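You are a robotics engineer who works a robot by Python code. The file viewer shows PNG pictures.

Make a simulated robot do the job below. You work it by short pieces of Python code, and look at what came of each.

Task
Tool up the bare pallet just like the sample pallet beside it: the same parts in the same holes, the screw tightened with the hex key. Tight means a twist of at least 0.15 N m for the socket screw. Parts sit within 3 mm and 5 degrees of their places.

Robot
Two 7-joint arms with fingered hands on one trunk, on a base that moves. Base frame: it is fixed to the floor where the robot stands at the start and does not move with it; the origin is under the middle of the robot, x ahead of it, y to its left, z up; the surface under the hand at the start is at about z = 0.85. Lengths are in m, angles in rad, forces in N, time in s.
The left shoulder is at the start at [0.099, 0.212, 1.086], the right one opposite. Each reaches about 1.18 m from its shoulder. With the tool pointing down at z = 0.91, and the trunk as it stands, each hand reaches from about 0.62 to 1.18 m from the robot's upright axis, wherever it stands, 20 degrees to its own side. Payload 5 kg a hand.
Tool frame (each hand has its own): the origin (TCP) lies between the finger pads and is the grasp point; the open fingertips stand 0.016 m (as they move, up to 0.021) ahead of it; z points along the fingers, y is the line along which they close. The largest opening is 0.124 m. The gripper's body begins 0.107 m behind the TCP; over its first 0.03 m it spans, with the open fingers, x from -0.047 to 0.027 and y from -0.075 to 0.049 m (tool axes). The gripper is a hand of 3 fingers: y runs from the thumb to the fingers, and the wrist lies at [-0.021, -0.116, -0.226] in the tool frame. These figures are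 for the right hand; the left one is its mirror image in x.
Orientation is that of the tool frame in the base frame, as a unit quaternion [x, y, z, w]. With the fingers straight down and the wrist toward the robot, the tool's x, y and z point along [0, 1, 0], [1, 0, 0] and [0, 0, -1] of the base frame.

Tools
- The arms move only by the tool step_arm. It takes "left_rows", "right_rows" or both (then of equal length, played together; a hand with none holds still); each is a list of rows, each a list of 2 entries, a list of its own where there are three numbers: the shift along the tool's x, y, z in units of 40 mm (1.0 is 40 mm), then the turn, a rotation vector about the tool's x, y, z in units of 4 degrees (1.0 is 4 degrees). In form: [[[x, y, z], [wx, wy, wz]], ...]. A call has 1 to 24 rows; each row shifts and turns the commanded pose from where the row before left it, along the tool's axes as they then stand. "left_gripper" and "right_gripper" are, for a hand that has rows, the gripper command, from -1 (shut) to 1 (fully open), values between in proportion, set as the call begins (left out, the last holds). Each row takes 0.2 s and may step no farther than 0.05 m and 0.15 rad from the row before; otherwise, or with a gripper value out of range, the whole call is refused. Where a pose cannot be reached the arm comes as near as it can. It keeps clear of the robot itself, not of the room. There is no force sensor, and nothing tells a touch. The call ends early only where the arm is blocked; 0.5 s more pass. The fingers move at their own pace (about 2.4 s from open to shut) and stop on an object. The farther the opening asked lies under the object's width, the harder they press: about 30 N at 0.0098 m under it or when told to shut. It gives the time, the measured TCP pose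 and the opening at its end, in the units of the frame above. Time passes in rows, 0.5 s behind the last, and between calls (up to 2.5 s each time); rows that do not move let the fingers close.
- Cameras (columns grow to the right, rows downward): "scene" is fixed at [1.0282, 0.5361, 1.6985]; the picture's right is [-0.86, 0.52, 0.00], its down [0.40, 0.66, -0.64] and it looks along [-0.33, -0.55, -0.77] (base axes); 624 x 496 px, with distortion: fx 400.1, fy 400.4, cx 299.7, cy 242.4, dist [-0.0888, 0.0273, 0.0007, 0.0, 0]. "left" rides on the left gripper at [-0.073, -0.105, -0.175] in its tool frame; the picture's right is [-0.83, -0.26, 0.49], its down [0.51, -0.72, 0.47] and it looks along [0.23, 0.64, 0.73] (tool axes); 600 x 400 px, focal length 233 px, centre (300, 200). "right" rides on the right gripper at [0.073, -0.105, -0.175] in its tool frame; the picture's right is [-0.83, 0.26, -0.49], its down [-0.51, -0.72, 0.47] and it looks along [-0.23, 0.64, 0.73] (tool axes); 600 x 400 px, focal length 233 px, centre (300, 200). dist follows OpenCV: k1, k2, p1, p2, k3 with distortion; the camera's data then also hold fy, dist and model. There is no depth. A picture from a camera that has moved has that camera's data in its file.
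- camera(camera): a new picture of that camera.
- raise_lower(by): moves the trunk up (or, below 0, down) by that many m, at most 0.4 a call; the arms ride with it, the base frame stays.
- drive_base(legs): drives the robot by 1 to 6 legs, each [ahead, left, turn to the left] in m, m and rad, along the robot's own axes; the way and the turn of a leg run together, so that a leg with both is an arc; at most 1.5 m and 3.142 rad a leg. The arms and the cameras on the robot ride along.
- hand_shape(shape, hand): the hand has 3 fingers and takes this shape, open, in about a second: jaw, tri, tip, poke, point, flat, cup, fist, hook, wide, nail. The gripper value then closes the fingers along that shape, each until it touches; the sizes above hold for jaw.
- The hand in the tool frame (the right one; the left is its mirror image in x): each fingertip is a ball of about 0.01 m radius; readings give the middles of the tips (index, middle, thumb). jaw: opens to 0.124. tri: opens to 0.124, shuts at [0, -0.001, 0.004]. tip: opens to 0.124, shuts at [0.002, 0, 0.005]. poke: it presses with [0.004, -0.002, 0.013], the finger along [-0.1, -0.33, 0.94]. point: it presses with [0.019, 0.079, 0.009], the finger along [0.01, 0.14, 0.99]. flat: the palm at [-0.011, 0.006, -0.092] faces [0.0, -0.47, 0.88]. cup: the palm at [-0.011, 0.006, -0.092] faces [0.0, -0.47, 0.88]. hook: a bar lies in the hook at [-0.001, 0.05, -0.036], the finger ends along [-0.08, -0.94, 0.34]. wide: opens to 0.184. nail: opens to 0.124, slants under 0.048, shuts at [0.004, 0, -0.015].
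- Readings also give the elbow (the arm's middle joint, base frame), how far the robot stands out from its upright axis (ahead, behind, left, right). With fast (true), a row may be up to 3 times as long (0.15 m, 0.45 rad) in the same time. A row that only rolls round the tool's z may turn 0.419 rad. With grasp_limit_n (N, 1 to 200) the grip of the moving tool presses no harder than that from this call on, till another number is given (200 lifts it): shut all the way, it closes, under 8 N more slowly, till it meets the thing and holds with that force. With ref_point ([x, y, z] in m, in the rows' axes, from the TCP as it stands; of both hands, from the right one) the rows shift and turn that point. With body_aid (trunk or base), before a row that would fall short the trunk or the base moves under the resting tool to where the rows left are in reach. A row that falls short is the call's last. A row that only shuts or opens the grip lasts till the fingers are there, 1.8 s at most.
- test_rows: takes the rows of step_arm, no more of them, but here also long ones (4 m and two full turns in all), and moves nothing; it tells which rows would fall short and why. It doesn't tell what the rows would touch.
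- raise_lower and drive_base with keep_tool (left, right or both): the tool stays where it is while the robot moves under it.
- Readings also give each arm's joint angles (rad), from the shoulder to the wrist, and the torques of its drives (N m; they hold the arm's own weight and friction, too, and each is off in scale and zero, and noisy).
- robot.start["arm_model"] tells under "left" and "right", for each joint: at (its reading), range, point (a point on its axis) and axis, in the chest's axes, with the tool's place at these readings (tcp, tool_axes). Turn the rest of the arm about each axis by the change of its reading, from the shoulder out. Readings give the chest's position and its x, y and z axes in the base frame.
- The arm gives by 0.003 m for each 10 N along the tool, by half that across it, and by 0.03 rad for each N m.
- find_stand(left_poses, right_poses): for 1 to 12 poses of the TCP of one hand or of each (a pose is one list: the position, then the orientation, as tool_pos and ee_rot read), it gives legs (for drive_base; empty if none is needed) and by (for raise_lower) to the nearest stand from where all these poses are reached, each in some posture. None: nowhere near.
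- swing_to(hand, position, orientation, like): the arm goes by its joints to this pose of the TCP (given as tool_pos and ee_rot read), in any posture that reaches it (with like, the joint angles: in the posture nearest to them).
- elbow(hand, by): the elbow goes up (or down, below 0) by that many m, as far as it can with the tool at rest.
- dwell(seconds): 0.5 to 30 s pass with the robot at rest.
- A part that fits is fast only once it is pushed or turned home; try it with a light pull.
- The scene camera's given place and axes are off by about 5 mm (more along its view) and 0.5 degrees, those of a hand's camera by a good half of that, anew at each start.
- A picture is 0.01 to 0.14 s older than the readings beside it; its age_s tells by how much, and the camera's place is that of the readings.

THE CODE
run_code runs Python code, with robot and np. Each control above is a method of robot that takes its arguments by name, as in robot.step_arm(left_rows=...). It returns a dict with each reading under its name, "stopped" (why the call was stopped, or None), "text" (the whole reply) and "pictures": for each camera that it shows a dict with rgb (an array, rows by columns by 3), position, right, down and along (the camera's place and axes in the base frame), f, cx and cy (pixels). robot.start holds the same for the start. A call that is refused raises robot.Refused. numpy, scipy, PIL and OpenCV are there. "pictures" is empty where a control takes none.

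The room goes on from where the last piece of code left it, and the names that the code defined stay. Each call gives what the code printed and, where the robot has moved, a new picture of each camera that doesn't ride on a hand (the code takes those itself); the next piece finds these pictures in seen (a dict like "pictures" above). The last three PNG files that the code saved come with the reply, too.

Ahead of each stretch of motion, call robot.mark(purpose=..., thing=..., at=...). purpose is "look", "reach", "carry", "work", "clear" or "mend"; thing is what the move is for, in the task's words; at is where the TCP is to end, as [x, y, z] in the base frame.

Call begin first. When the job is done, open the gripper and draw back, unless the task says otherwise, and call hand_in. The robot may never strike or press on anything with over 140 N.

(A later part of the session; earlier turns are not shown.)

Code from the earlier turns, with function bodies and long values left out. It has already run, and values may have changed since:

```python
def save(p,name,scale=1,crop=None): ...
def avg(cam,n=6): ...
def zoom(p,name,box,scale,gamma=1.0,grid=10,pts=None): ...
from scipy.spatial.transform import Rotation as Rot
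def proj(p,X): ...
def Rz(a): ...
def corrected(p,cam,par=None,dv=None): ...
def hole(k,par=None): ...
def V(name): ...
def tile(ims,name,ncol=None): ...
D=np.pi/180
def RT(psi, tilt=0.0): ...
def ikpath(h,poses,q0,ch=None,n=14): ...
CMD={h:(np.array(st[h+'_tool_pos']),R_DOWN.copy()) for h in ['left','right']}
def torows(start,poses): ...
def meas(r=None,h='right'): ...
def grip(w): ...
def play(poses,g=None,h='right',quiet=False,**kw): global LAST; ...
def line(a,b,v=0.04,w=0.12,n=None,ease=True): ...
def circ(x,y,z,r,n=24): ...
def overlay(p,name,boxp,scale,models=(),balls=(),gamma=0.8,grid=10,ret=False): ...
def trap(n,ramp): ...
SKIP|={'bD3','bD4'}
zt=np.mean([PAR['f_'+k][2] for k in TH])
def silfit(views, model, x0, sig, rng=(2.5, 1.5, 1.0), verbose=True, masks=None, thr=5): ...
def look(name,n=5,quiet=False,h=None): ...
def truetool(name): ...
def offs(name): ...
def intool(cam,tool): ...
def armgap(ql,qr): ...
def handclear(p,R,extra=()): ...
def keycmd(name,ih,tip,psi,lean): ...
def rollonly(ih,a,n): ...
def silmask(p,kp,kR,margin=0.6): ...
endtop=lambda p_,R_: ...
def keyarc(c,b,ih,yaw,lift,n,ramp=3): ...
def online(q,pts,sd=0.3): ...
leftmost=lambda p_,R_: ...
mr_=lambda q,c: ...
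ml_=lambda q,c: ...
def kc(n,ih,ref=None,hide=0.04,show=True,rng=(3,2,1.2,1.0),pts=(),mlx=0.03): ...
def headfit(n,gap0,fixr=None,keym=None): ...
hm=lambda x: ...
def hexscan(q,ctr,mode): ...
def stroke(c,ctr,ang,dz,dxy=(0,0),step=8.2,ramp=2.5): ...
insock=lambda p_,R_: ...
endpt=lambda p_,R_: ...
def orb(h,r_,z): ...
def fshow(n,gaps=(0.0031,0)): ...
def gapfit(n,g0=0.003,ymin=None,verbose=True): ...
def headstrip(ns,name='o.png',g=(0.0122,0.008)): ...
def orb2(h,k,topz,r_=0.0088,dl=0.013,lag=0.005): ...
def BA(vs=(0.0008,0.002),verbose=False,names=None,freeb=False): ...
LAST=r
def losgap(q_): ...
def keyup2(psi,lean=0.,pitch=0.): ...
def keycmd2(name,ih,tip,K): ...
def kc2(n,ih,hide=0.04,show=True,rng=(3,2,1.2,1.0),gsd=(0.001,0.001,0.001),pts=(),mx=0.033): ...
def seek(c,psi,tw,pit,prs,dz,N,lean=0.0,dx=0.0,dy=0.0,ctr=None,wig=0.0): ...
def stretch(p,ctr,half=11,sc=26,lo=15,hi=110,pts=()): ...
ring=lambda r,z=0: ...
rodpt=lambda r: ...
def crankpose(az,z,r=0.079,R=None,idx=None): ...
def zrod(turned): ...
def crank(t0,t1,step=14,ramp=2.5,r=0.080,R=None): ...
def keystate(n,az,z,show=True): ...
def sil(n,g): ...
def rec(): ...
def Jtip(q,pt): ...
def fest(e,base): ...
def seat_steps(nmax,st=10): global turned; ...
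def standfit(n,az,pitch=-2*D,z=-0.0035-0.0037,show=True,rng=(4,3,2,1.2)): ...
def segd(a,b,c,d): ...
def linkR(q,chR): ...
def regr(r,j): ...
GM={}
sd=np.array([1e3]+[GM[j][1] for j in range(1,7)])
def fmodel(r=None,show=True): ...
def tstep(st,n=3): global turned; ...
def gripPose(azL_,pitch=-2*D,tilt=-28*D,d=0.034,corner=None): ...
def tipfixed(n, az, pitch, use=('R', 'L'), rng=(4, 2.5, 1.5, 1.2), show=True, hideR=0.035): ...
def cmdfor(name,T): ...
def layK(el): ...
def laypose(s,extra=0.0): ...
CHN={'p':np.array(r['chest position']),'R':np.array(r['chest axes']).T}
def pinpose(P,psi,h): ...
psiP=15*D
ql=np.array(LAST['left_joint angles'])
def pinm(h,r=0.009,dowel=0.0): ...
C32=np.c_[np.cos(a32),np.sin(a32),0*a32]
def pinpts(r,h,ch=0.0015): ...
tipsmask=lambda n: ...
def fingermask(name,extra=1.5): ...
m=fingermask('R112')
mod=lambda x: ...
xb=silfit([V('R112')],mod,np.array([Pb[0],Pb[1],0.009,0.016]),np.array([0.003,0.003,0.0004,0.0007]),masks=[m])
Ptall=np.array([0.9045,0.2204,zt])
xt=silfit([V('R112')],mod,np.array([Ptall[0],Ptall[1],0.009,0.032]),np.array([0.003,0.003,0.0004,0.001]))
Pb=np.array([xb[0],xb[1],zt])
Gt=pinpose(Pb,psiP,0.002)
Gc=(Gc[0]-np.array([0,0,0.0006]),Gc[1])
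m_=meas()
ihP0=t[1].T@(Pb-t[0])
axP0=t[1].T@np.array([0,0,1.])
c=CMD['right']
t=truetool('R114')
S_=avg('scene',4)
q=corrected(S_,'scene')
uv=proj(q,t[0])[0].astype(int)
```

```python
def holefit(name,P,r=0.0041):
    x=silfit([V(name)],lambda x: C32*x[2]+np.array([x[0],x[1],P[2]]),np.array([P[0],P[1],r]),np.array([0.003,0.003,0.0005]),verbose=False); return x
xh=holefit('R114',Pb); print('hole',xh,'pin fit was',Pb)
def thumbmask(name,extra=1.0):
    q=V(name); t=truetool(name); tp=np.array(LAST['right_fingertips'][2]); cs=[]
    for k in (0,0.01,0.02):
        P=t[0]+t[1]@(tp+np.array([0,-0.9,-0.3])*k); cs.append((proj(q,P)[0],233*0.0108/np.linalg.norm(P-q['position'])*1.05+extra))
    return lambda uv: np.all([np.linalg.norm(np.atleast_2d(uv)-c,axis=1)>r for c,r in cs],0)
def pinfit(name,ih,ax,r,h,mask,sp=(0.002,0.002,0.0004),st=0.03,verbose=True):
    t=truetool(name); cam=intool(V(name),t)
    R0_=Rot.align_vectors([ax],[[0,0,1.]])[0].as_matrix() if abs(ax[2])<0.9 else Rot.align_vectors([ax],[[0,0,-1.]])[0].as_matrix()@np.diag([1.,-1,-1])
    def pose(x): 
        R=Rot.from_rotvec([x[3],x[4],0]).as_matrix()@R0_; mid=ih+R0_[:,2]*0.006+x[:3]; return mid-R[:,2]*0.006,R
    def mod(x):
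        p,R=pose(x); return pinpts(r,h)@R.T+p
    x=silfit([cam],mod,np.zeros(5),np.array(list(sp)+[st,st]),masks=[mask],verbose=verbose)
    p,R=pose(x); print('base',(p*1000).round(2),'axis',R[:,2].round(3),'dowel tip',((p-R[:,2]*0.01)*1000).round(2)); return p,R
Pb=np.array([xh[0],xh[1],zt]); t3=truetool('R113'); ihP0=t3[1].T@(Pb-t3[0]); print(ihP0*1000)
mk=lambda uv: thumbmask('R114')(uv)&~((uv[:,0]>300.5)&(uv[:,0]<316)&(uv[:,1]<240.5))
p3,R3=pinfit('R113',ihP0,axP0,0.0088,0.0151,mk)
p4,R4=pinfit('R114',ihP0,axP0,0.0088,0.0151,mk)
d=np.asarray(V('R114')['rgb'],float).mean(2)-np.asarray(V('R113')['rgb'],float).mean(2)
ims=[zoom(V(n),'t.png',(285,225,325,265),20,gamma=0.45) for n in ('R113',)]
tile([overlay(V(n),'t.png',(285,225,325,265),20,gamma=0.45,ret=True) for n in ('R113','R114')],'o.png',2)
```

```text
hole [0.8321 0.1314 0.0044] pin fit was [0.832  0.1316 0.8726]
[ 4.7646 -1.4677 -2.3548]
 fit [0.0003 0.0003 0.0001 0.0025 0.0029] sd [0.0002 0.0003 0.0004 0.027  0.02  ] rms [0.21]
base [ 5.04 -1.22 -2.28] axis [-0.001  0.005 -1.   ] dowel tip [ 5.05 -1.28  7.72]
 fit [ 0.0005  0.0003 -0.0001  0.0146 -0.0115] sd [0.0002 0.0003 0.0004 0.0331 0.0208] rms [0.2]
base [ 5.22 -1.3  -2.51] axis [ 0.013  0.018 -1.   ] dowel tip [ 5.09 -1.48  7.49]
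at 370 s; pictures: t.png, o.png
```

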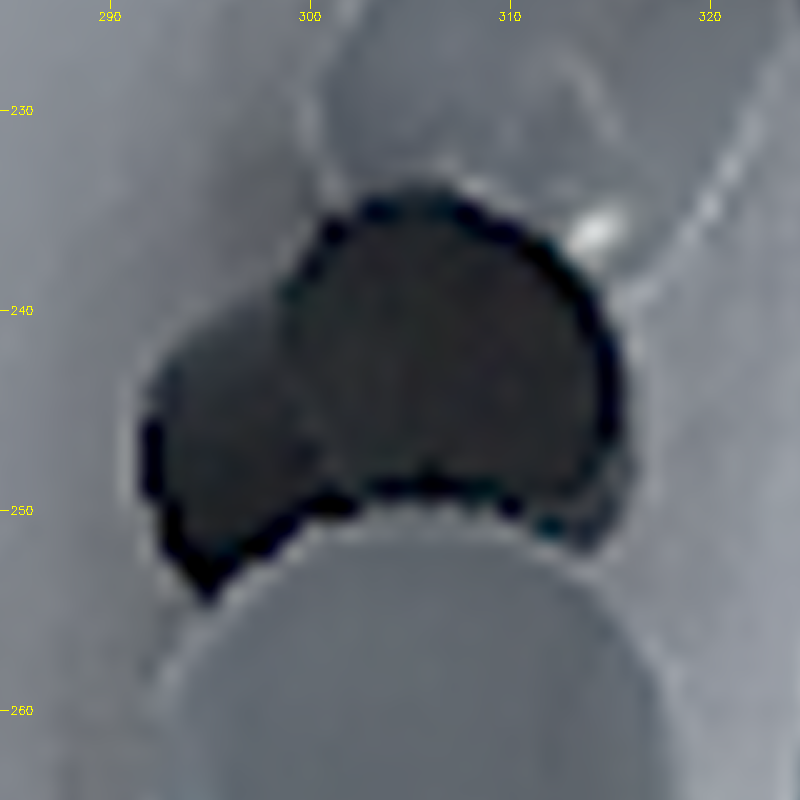

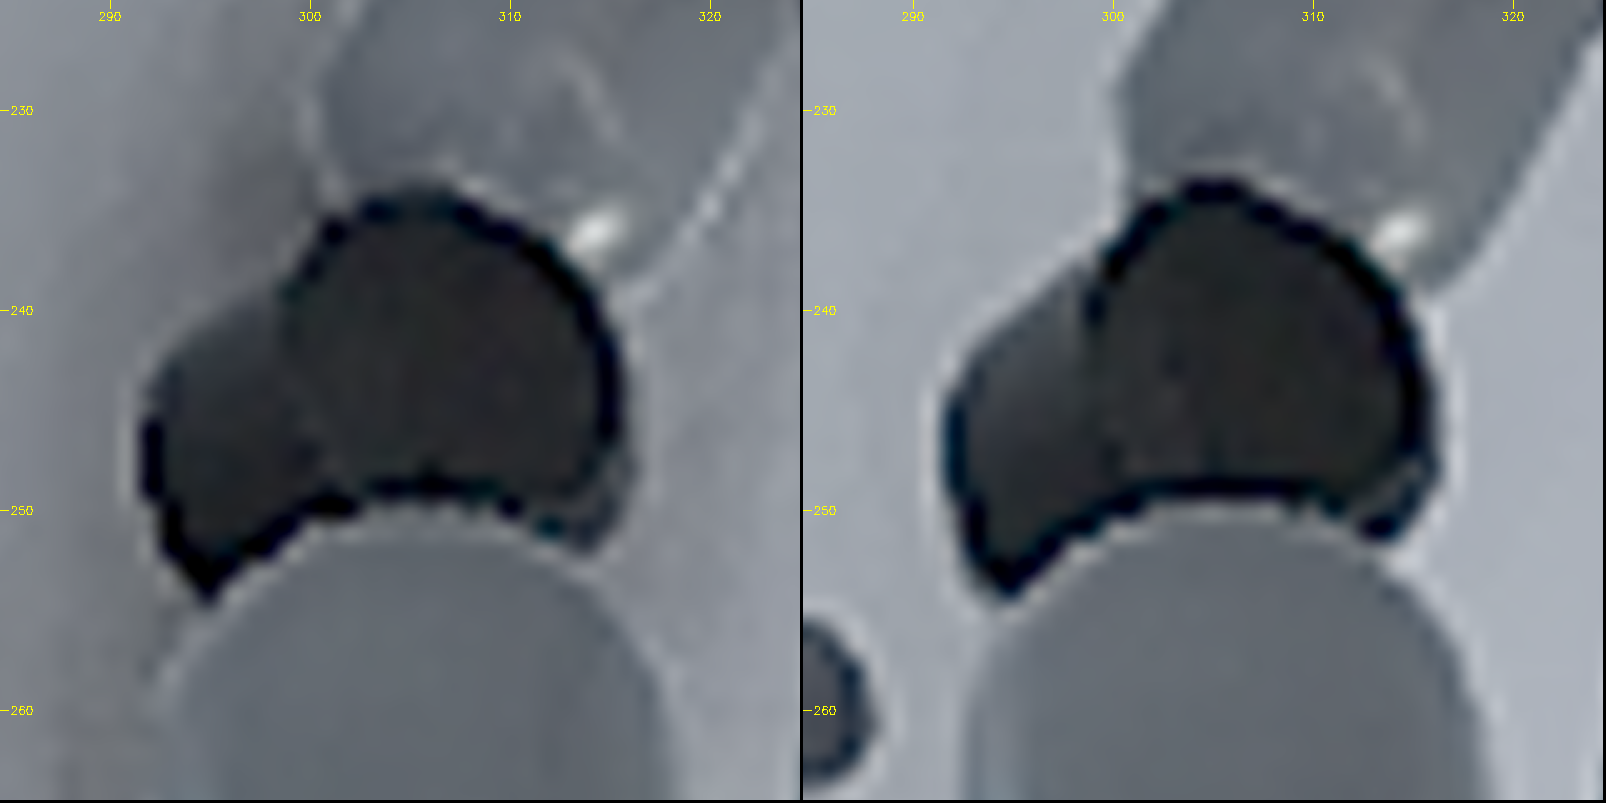

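```python
ihP=(np.array([0.00495,-0.0013,-0.0024]),Rot.from_rotvec([0.008,-0.005,0]).as_matrix()@np.diag([1.,-1,-1]))
print(ihP[1][:,2],R4[:,2])
def putpose(P,psi,h,ih):
    # tool pose with the part's axis upright and its base h over P
    R=RT(psi,0); ax=R@ih[1][:,2]
    R=Rot.align_vectors([[0,0,1.]],[ax])[0].as_matrix()@R
    return (np.array(P)+[0,0,h]-R@ih[0],R)
def carry(a,b,yaw,lift,ramp=3,n=None):
    # flowing carry that ends with a mostly downward approach
    Rres=Rot.from_matrix((Rz(yaw)@a[1]).T@b[1]).as_rotvec()
    for N in (range(8,25) if n is None else [n]):
        ps=[]
        for s in trap(N,ramp):
            u=np.clip(s,0,1); uh=0.5*u+0.5*(u*u*(3-2*u))
            p=a[0]+(b[0]-a[0])*uh+np.array([0,0,lift*np.sin(np.pi*u)**0.75 if u<1 else 0])
            ps.append((p,Rz(yaw*uh)@a[1]@Rot.from_rotvec(Rres*uh).as_matrix()))
        rw=torows(a,ps)
        if max(np.linalg.norm(r[0]) for r in rw)<1.22 and max(np.linalg.norm(r[1]) for r in rw)<2.1: break
    return ps
B4=hole('bB4'); psiB=-70*D
hov=putpose(B4,psiB,0.016,ihP); c=CMD['right']
ps=carry(c,hov,psiB-psiP,0.045); print(len(ps),np.max([[np.linalg.norm(r[0]),np.linalg.norm(r[1])] for r in torows(c,ps)],0))
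print([handclear(*p) for p in ps[-7:]]); print([round(p[0][2],3) for p in ps])
print(robot.test_rows(right_rows=torows(c,ps))['text'].split('\n')[0])
```

```text
[ 0.005  0.008 -1.   ] [ 0.0131  0.0176 -0.9998]
20 [1.1759 1.5212]
[(0.0577, 8, 0), (0.0518, 8, 0), (0.042, 4, 3), (0.0169, 3, 3), (0.0084, 3, 3), (0.0087, 3, 3), (0.0111, 3, 3)]
[np.float64(0.913), np.float64(0.919), np.float64(0.926), np.float64(0.932), np.float64(0.937), np.float64(0.941), np.float64(0.944), np.float64(0.945), np.float64(0.946), np.float64(0.945), np.float64(0.943), np.float64(0.94), np.float64(0.936), np.float64(0.931), np.float64(0.926), np.float64(0.919), np.float64(0.911), np.float64(0.902), np.float64(0.896), np.float64(0.891)]
every row is in reach
at 370 s; pictures: scene
```

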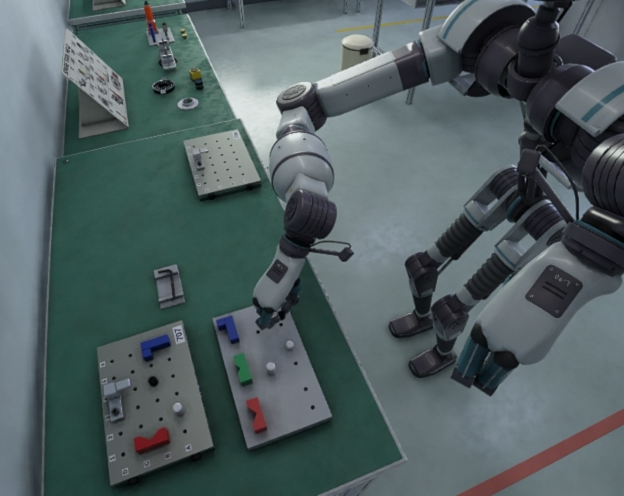

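```python
def carry(a,b,yaw,lift,ramp=3,n=None,pw=0.5):
    Rres=Rot.from_matrix((Rz(yaw)@a[1]).T@b[1]).as_rotvec()
    for N in (range(8,25) if n is None else [n]):
        ps=[]
        for s in trap(N,ramp):
            u=np.clip(s,0,1); uh=0.45*u+0.55*(u*u*(3-2*u))
            p=a[0]+(b[0]-a[0])*uh+np.array([0,0,lift*max(np.sin(np.pi*u),0)**pw if u<1-1e-9 else 0])
            ps.append((p,Rz(yaw*uh)@a[1]@Rot.from_rotvec(Rres*uh).as_matrix()))
        rw=torows(a,ps)
        if max(np.linalg.norm(r[0]) for r in rw)<1.22 and max(np.linalg.norm(r[1]) for r in rw)<2.1: break
    return ps
psiB=-78*D; hov=putpose(B4,psiB,0.016,ihP)
ps=carry(c,hov,psiB-psiP,0.05,pw=0.55)
print(len(ps),[handclear(*p) for p in ps[-6:]],handclear(*putpose(B4,psiB,0,ihP)))
ok=robot.test_rows(right_rows=torows(c,ps))['text'].split('\n')[0]; print(ok)
assert ok.startswith('every') and min(handclear(*p)[0] for p in ps)>0.012
play(ps)
look('R115'); BA(); offs('R115')
t=truetool('R115')
p5,R5=pinfit('R115',ihP0,axP0,0.0088,0.0151,mk)
def where(name,ih,P,L=0.01):
    t=truetool(name); base=t[0]+t[1]@ih[0]; ax=t[1]@ih[1][:,2]
    print('tip-hole (mm)',((base-ax*L-P)*1000).round(2),'base',((base-P)*1000).round(2),'axis',ax.round(3)); return base,ax
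where('R115',ihP,B4)
overlay(V('R115'),'o.png',(250,200,350,290),11,models=[(pinm(0.0151,r=0.0088,dowel=0.01),t[0]+t[1]@ihP[0],t[1]@ihP[1]),(circ(0,0,0,0.004),B4,np.eye(3))],gamma=0.6)
```

```text
20 [(0.0587, 8, 0), (0.0446, 4, 3), (0.0211, 3, 3), (0.0143, 3, 3), (0.0134, 3, 3), (0.0154, 3, 3)] (0.0016, 8, 0)
every row is in reach
t 374.3 pos [ 0.694  -0.5132  0.8913] err mm [ 1.  -1.5  0. ] rot err [-0.0041 -0.0046  0.001 ] w 0.0113
  q [1.323, 1.133, -1.107, 1.81, 0.641, -1.63, 1.777] tau [31.14, 16.71, 20.72, 4.7, -1.27, -0.08, -0.07] tips [[0.0062, 0.0138, -0.0152], [-0.0126, -0.0033, -0.0713], [0.0031, -0.0194, -0.0173]]
R115 12 bA2 bA3 bB2 bB3 bC1 bC2 bC3 bC4 bC6 bD1 bD2 bD6 r 0.004
true-cmd mm [ 1.47 -1.23 -0.23] [-0.0038 -0.0038  0.0014] true [ 0.6944 -0.5129  0.891 ]
 fit [ 0.0007  0.0006 -0.     -0.0005  0.0025] sd [0.0002 0.0003 0.0004 0.028  0.0204] rms [0.17]
base [ 5.44 -0.89 -2.36] axis [-0.001  0.002 -1.   ] dowel tip [ 5.45 -0.92  7.64]
tip-hole (mm) [ 1.49 -1.25  5.78] base [ 1.45 -1.22 15.77] axis [-0.004  0.004  1.   ]
at 374 s; pictures: scene, o.png
```

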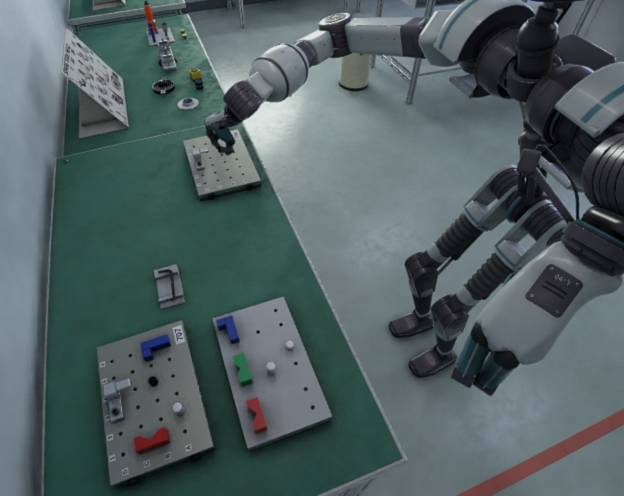

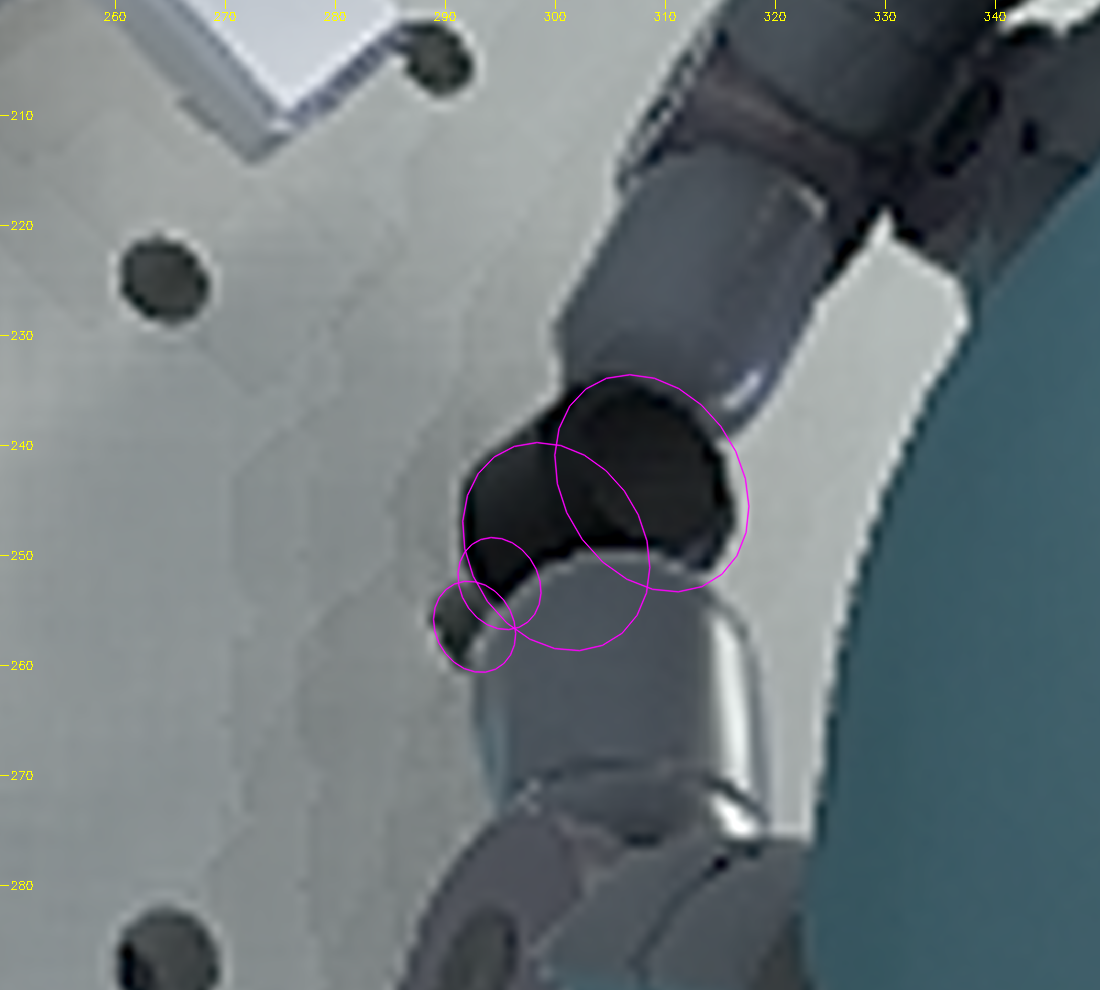

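```python
ihP=(np.array([0.0051,-0.0012,-0.0024]),ihP[1])
T=putpose(B4,psiB,0.012,ihP); Gc=cmdfor('R115',T)
play(line(CMD['right'],Gc,n=2),quiet=True)
look('R116',quiet=True); BA(); offs('R116'); b_,a_=where('R116',ihP,B4)
def wrench(r=None,pt=np.zeros(3)):
    r=LAST if r is None else r
    q=np.array(r['right_joint angles']); tau=np.array(r['right_joint torques'])
    res=np.array([0]+[tau[j]-np.r_[regr(r,j),1,0]@GM[j][0] for j in range(1,7)])
    B=Jtip(q,pt).T/sd[:,None]; F=np.linalg.lstsq(B,res/sd,rcond=None)[0]; return F.round(1)
print('force by hand',wrench())
```

```text
true-cmd mm [ 1.86 -0.66  0.53] [-0.0033 -0.0007  0.0025] true [ 0.6932 -0.511   0.888 ]
tip-hole (mm) [0.37 0.58 2.75] base [ 0.4   0.57 12.75] axis [ 0.003 -0.     1.   ]
force by hand [-0.2  0.1 -0.1]
at 375 s; pictures: scene
```

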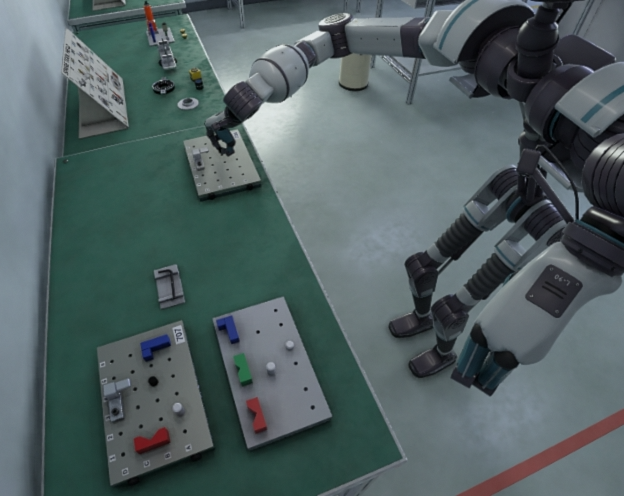

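```python
T=putpose(B4,psiB,0.0055,ihP); Gc=cmdfor('R116',T); c=CMD['right']
play([(np.r_[Gc[0][:2],c[0][2]-0.001],Gc[1])]+[(np.r_[Gc[0][:2],c[0][2]+(Gc[0][2]-c[0][2])*s],Gc[1]) for s in (0.4,0.7,1.0)],quiet=True)
F=wrench(); print('F',F,LAST['right_fingertips'])
look('R117',quiet=True); BA(); offs('R117'); b_,a_=where('R117',ihP,B4)
p5,R5=pinfit('R117',ihP0,axP0,0.0088,0.0151,mk,sp=(0.002,0.002,0.0015))
t=truetool('R117')
overlay(V('R117'),'o.png',(270,215,335,275),14,models=[(pinm(0.0151,r=0.0088,dowel=0.01),t[0]+t[1]@ihP[0],t[1]@ihP[1]),(circ(0,0,0,0.004),B4,np.eye(3))],gamma=0.6)
```

```text
F [-0.2  0.8 -2.4] [[0.0062, 0.0138, -0.0152], [-0.0126, -0.0033, -0.0713], [0.0026, -0.0183, -0.0172]]
true-cmd mm [ 1.02 -0.72  2.14] [-0.0042  0.0011  0.0028] true [ 0.6919 -0.5116  0.8824]
tip-hole (mm) [-0.85 -0.06 -2.9 ] base [-0.84 -0.05  7.1 ] axis [0.002 0.001 1.   ]
 fit [ 0.001  -0.0001 -0.0011  0.0114 -0.0194] sd [0.0004 0.0007 0.0011 0.0323 0.0223] rms [0.18]
base [ 5.61 -1.6  -3.46] axis [ 0.021  0.014 -1.   ] dowel tip [ 5.4  -1.75  6.54]
at 376 s; pictures: scene, o.png
```

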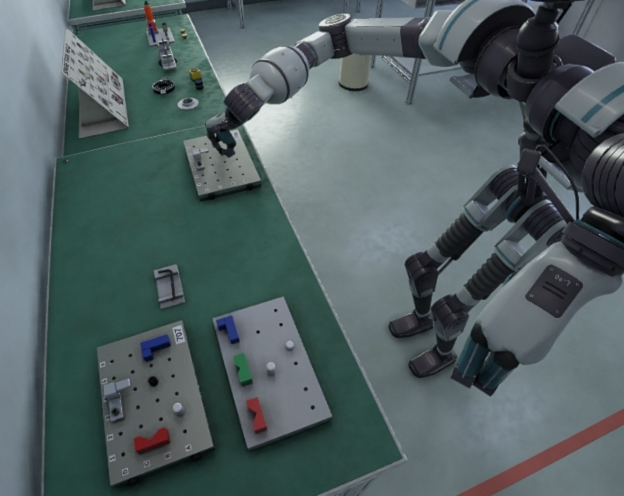

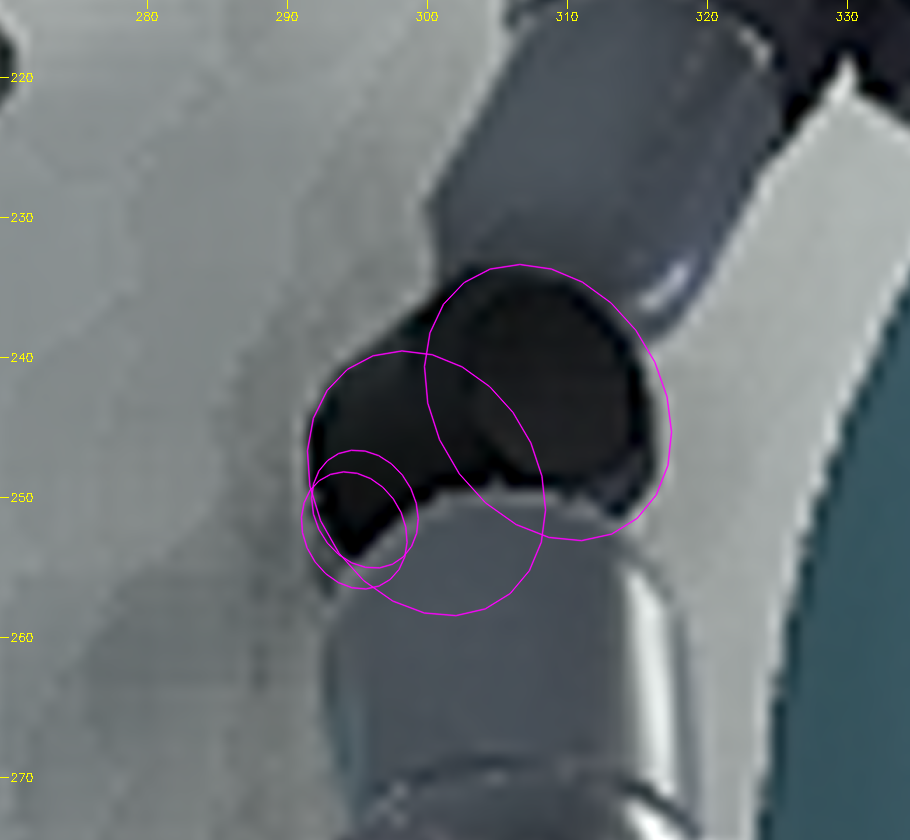

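```python
c=CMD['right']
d=np.array([0.0007,0.0,0])
play([(c[0]+d+[0,0,0.0003],c[1]),(c[0]+d+[0,0,-0.001],c[1]),(c[0]+d+[0,0,-0.0025],c[1])],quiet=True)
F=wrench(); print('F',F,LAST['right_fingertips'])
look('R118',quiet=True); BA(); offs('R118'); b_,a_=where('R118',ihP,B4)
p5,R5=pinfit('R118',ihP0,axP0,0.0088,0.0151,mk,sp=(0.002,0.002,0.0015))
t=truetool('R118')
overlay(V('R118'),'o.png',(270,215,335,275),14,models=[(pinm(0.0151,r=0.0088,dowel=0.01),t[0]+t[1]@ihP[0],t[1]@ihP[1]),(circ(0,0,0,0.004),B4,np.eye(3))],gamma=0.6)
```

```text
F [ 0.1  1.2 -0.3] [[0.0062, 0.0138, -0.0152], [-0.0126, -0.0033, -0.0713], [0.0026, -0.0183, -0.0172]]
true-cmd mm [ 0.5  -0.68  0.81] [-0.0033  0.0022  0.0029] true [ 0.6921 -0.5116  0.8786]
tip-hole (mm) [-0.69 -0.01 -6.74] base [-0.66 -0.01  3.26] axis [0.003 0.    1.   ]
 fit [ 0.0006  0.0008  0.     -0.0042  0.0084] sd [0.0004 0.0006 0.001  0.029  0.0246] rms [0.16]
base [ 5.45 -0.62 -2.34] axis [-0.007 -0.001 -1.   ] dowel tip [ 5.52 -0.61  7.66]
at 377 s; pictures: scene, o.png
```

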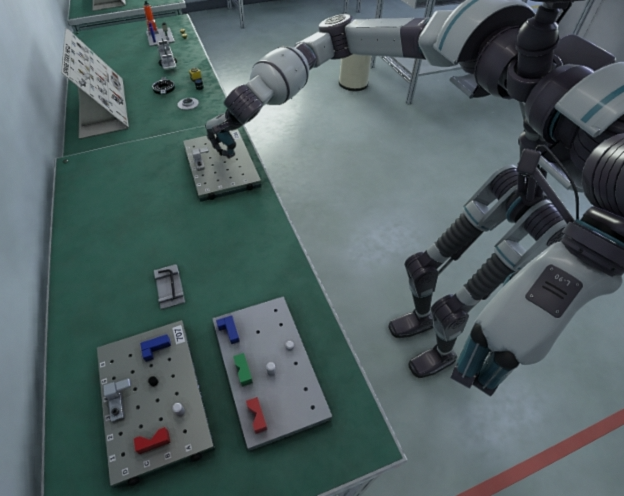

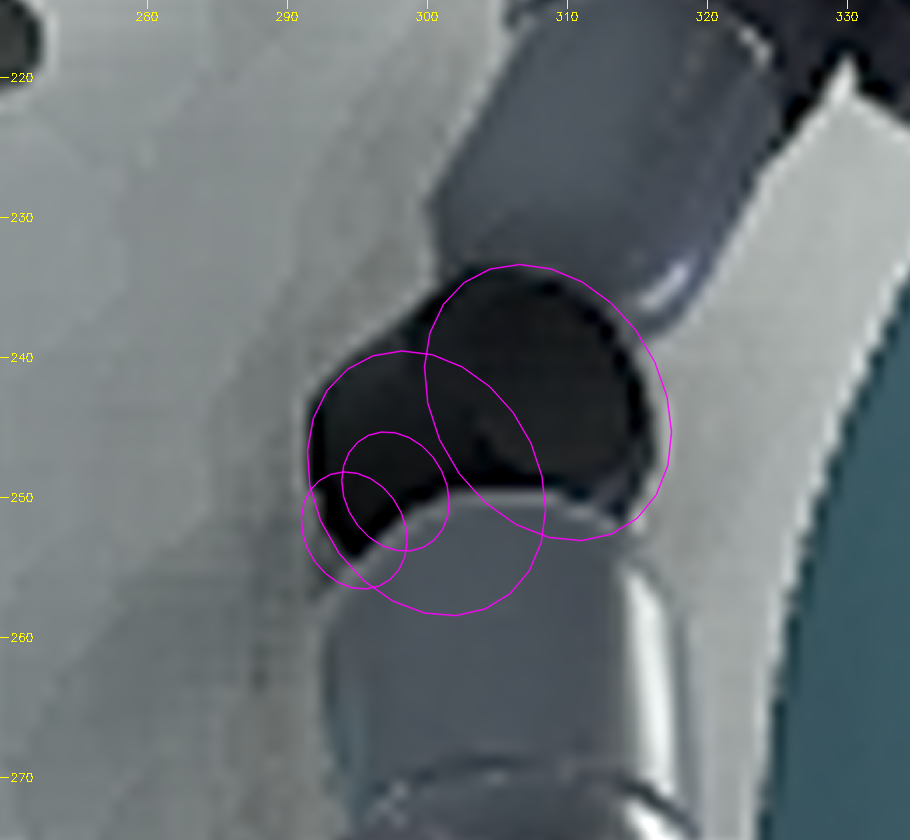

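```python
c=CMD['right']
robot.mark(purpose='work',thing='black pin: push home in B4',at=(c[0]-[0,0,0.0047]).tolist())
play([(c[0]+[0.0002,0,z],c[1]) for z in (-0.002,-0.0038,-0.0047)],quiet=True)
F=wrench(); print('F',F,LAST['right_fingertips'])
look('R119',quiet=True); BA(); offs('R119'); b_,a_=where('R119',ihP,B4)
p5,R5=pinfit('R119',ihP0,axP0,0.0088,0.0151,mk,sp=(0.002,0.002,0.0015))
```

```text
F [ 0.9 -0.2 -0.8] [[0.0062, 0.0138, -0.0152], [-0.0126, -0.0033, -0.0713], [0.0032, -0.0188, -0.0172]]
true-cmd mm [ 0.86 -1.31  0.9 ] [-0.0038  0.0014  0.0034] true [ 0.6927 -0.5122  0.8739]
tip-hole (mm) [ -0.12  -0.64 -11.34] base [-0.1  -0.64 -1.34] axis [0.002 0.    1.   ]
 fit [ 0.0004  0.0007  0.0001 -0.0032  0.0056] sd [0.0004 0.0006 0.001  0.0288 0.0241] rms [0.13]
base [ 5.19 -0.78 -2.22] axis [-0.004 -0.    -1.   ] dowel tip [ 5.23 -0.78  7.78]
at 378 s; pictures: scene
```

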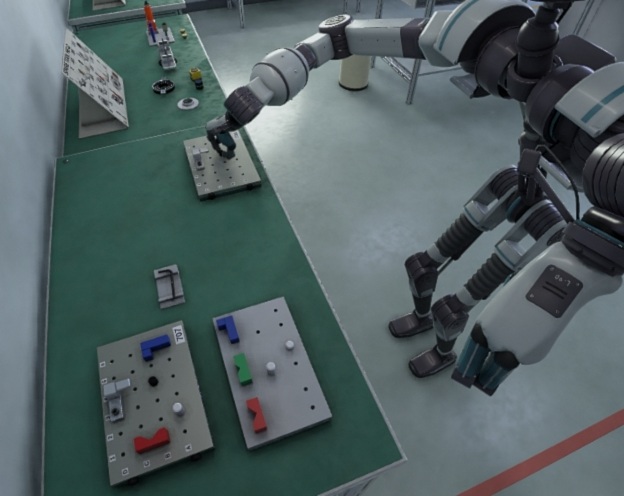

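```python
c=CMD['right']
play([(c[0]+[0,0.0002,z],c[1]) for z in (-0.001,-0.0017)],quiet=True)
F=wrench(); print('F',F,LAST['right_fingertips'])
look('R120',quiet=True); BA(); offs('R120'); b_,a_=where('R120',ihP,B4)
p5,R5=pinfit('R120',ihP0,axP0,0.0088,0.0151,mk,sp=(0.002,0.002,0.0015))
```

```text
F [ 1.3  1.2 -3.3] [[0.0062, 0.0138, -0.0152], [-0.0126, -0.0033, -0.0713], [0.0026, -0.0179, -0.0172]]
true-cmd mm [ 0.84 -1.19  2.01] [-0.0038  0.0007  0.003 ] true [ 0.6927 -0.5119  0.8734]
tip-hole (mm) [ -0.13  -0.33 -11.94] base [-0.12 -0.32 -1.94] axis [0.001 0.001 1.   ]
 fit [ 0.0003  0.0009 -0.      0.0005  0.0034] sd [0.0004 0.0006 0.001  0.0295 0.0247] rms [0.16]
base [ 5.12 -0.56 -2.36] axis [-0.002  0.003 -1.   ] dowel tip [ 5.13 -0.59  7.64]
at 379 s; pictures: scene
```

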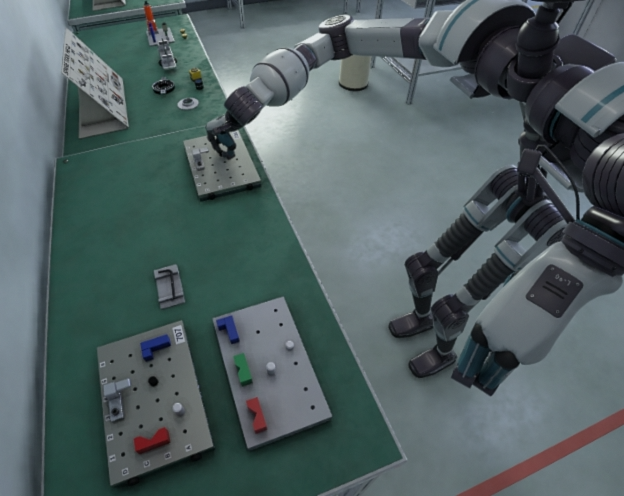

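```python
c=CMD['right']
robot.mark(purpose='clear',thing='black pin',at=(c[0]+[0,0,0.04]).tolist())
play([(c[0]+[0,0,z],c[1]) for z in (0.0012,0.002,0.008,0.02,0.034,0.044)],g=grip(0.029),quiet=True)
SKIP.add('bB4')
look('R121',quiet=True); BA(); offs('R121')
mod=lambda x: pinpts(0.0088,x[3])+np.array([x[0],x[1],x[2]])
x=silfit([V('R121')],mod,np.array([B4[0],B4[1],B4[2],0.0151]),np.array([0.0003,0.0003,0.003,0.0003]),masks=[fingermask('R121')]); print((x[:3]-B4)*1000)
overlay(V('R121'),'o.png',(240,210,340,300),10,models=[(pinm(0.0151,r=0.0088),B4,np.eye(3))],gamma=0.6)
```

```text
true-cmd mm [ 0.44 -0.19 -1.2 ] [-0.0029  0.002   0.0034] true [ 0.6923 -0.5109  0.9141]
 fit [ 0.6973 -0.5093  0.8777  0.0149] sd [0.0001 0.0003 0.0006 0.0003] rms [0.16]
[-0.2498  0.0301  0.0031]
at 380 s; pictures: scene, o.png
```

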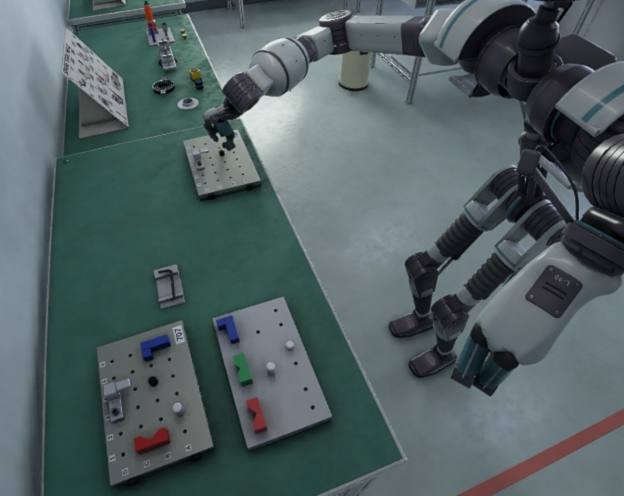

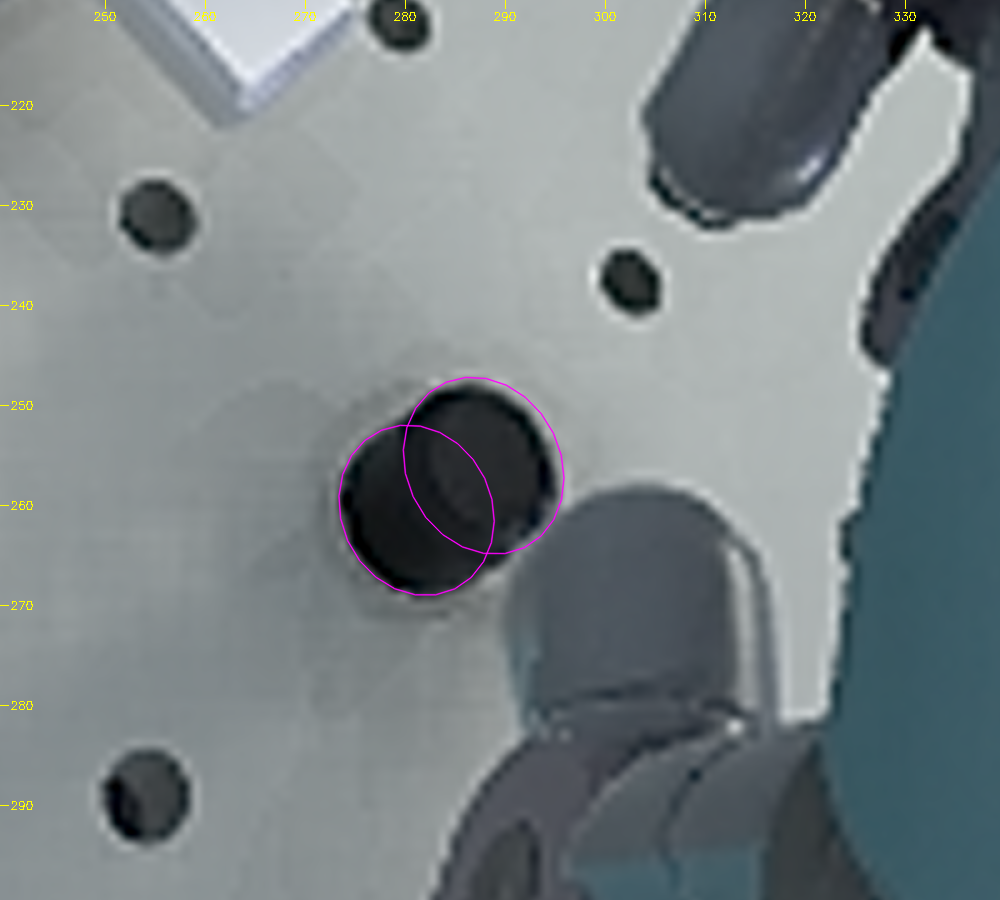

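```python
mod=lambda x: pinpts(x[2],x[3])+np.array([x[0],x[1],zt])
xs=silfit([V('R112')],mod,np.array([0.8423,0.1903,0.009,0.018]),np.array([0.003,0.003,0.0004,0.004]))
Ptall=np.array([0.9049,0.2200,zt]); psiP=40*D
hov=pinpose(Ptall,psiP,0.043); c=CMD['right']
ps=carry(c,hov,psiP-psiB,0.045,pw=0.7)
q0=np.array(LAST['right_joint angles']); res=ikpath('right',ps,q0,CHN)
print(len(ps),res[-1],min(armgap(ql,r[0]) for r in res),min(handclear(*p)[0] for p in ps),[round(p[0][2],3) for p in ps])
ok=robot.test_rows(right_rows=torows(c,ps))['text'].split('\n')[0]; print(ok)
assert ok.startswith('every') and min(handclear(*p)[0] for p in ps)>0.012
robot.mark(purpose='reach',thing='tall grey pin',at=pinpose(Ptall,psiP,0.017)[0].tolist())
play(ps)
look('R122'); BA(); offs('R122')
overlay(V('R122'),'o.png',(240,200,350,300),9,models=[(pinm(0.032,r=0.0088),Ptall,np.eye(3))],gamma=0.9)
save(V('R122'),'r.png',2)
```

```text
fit [0.8432 0.1909 0.009  0.0147] sd [0.0002 0.0001 0.0001 0.0005] rms [0.27]
23 (array([ 1.6394,  0.1494, -1.4216,  1.3833,  1.0218, -0.9881,  0.3549]), np.float64(3.993719616347234e-16)) 0.2846006792370522 0.0241 [np.float64(0.92), np.float64(0.926), np.float64(0.933), np.float64(0.939), np.float64(0.944), np.float64(0.948), np.float64(0.952), np.float64(0.955), np.float64(0.957), np.float64(0.958), np.float64(0.959), np.float64(0.958), np.float64(0.957), np.float64(0.956), np.float64(0.953), np.float64(0.95), np.float64(0.946), np.float64(0.942), np.float64(0.936), np.float64(0.93), np.float64(0.922), np.float64(0.916), np.float64(0.912)]
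every row is in reach
t 385.2 pos [0.9071 0.22   0.9088] err mm [-0.4  2.5 -3.2] rot err [-0.0073  0.0034 -0.001 ] w 0.0299
  q [1.599, 0.136, -1.363, 1.384, 0.976, -1.035, 0.332] tau [45.54, -3.48, 20.3, 7.49, -0.24, 1.25, 0.0] tips [[0.0044, 0.0252, -0.0151], [-0.0127, -0.0051, -0.0567], [0.002, -0.0262, -0.0158]]
R122 3 tH2 tC1 tC2 r 0.0044
true-cmd mm [-0.45  1.76 -3.44] [-0.0084  0.0027 -0.0017] true [0.9071 0.2193 0.9085]
at 385 s; pictures: scene, o.png, r.png
```

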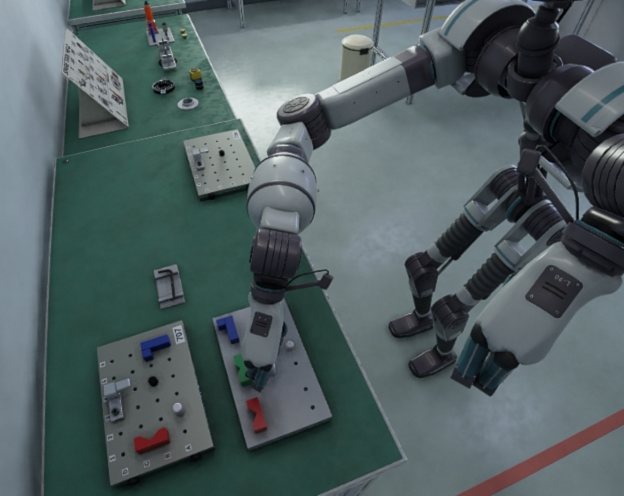

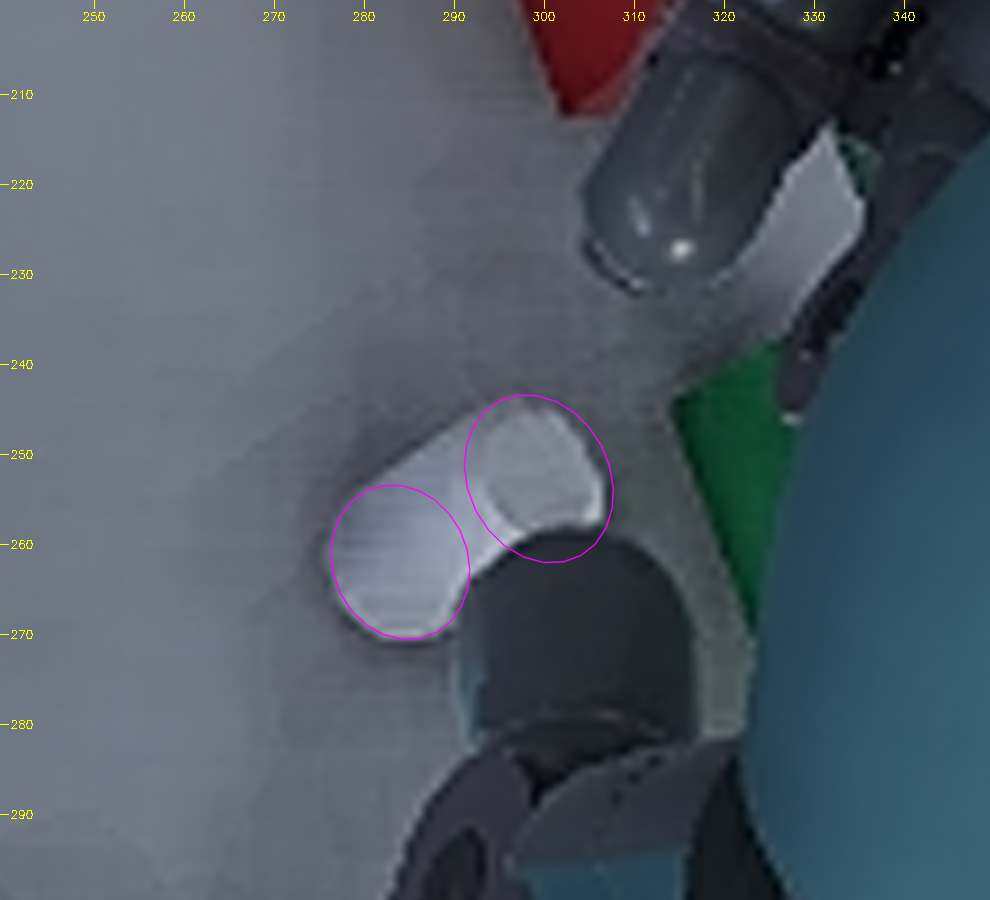

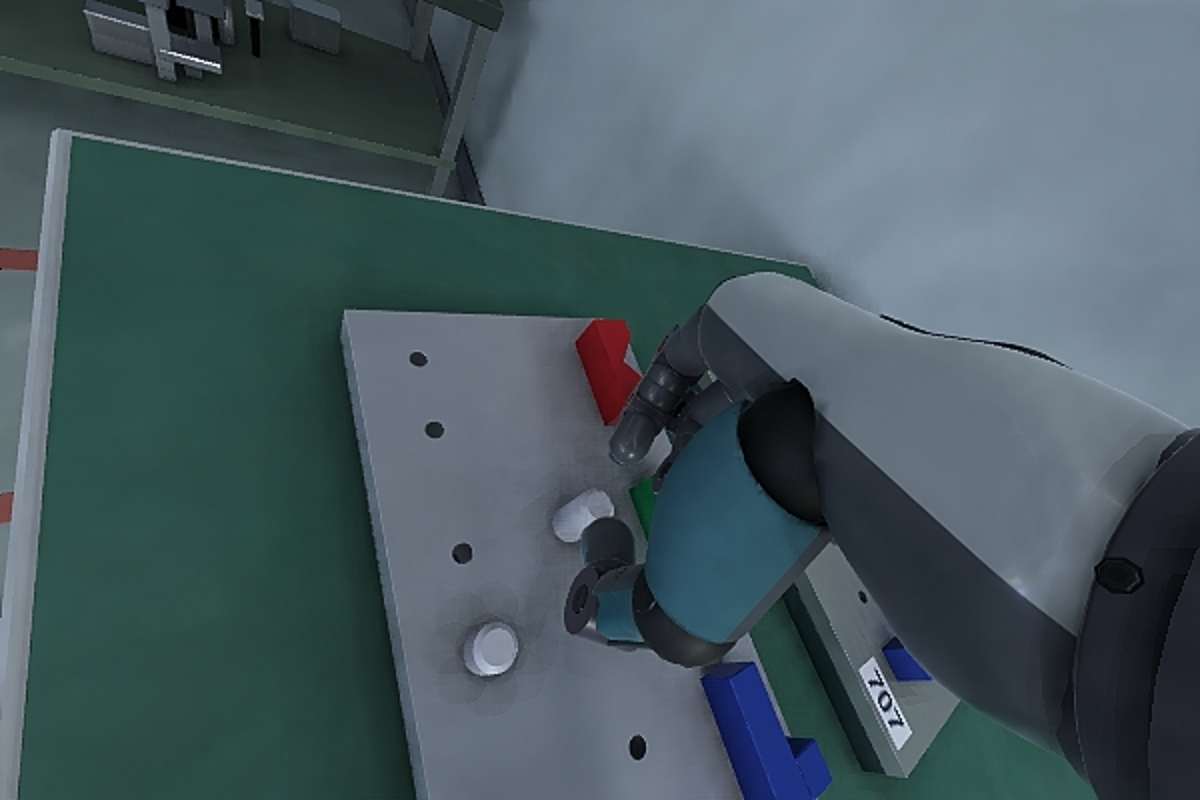

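```python
mod=lambda x: pinpts(x[2],x[3])+np.array([x[0],x[1],zt])
xt=silfit([V('R122')],mod,np.array([Ptall[0],Ptall[1],0.0088,0.032]),np.array([0.002,0.002,0.0002,0.0005]),masks=[fingermask('R122')])
Ptall=np.array([xt[0],xt[1],zt])
Gt=pinpose(Ptall,psiP,0.016); Gc=cmdfor('R122',Gt)
play(line(CMD['right'],Gc,n=4),quiet=True)
m_=meas(); print('meas',m_[0],'target',Gt[0])
play([Gc],g=-1,grasp_limit_n=10)
look('R123',quiet=True); BA(); offs('R123')
t=truetool('R123'); print('pin in tool',t[1].T@(Ptall-t[0])*1000, wrench())
c=CMD['right']
if 0.008<LAST['right_grip_width']<0.02:
    robot.mark(purpose='carry',thing='tall grey pin to hole A2',at=pinpose(hole('bA2'),-40*D,0.016)[0].tolist())
    play([(c[0]+np.array([0,0,z]),c[1]) for z in (0.003,0.009,0.017,0.028,0.038)])
    look('R124',quiet=True); BA(); offs('R124')
ihT0=t[1].T@(Ptall-t[0]); axT0=t[1].T@np.array([0,0,1.])
tile([overlay(V(n),'t.png',(270,220,330,280),14,gamma=0.9,ret=True,models=[(pinm(0.032,r=0.0088,dowel=0.009),truetool(n)[0]+truetool(n)[1]@ihT0,np.eye(3))]) for n in ('R123','R124')],'o.png',2)
```

```text
fit [0.9045 0.2202 0.0089 0.0316] sd [0.0002 0.0001 0.0001 0.0004] rms [0.18]
meas [0.908  0.2164 0.884 ] target [0.9072 0.2177 0.885 ]
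t 387.9 pos [0.9083 0.2163 0.8843] err mm [ 0.7  0.4 -4.1] rot err [-0.0083 -0.0017 -0.0045] w 0.0123
  q [1.566, 0.141, -1.368, 1.372, 0.955, -1.0, 0.323] tau [45.47, -4.37, 19.48, 7.27, 0.0, 0.88, -0.08] tips [[0.0063, 0.0145, -0.0147], [-0.0137, -0.0045, -0.0628], [0.0025, -0.0189, -0.0175]]
true-cmd mm [ 0.01  0.63 -3.97] [-0.0073 -0.0008 -0.0049] true [0.9076 0.2166 0.8844]
pin in tool [ 4.7826 -0.0797 11.8603] [-0.7 -0.6 -0.4]
t 389.3 pos [0.9073 0.2155 0.9237] err mm [-0.3 -0.4 -2.7] rot err [-0.0083 -0.0017 -0.0045] w 0.0113
  q [1.607, 0.148, -1.353, 1.405, 0.984, -1.044, 0.337] tau [46.17, -4.37, 20.41, 6.68, -0.1, 1.15, -0.09] tips [[0.0059, 0.0139, -0.0136], [-0.0128, -0.003, -0.0705], [0.0025, -0.0189, -0.0175]]
true-cmd mm [-0.97  0.21 -3.11] [-0.0078 -0.0014 -0.0041] true [0.9066 0.2162 0.9233]
at 389 s; pictures: scene, o.png
```

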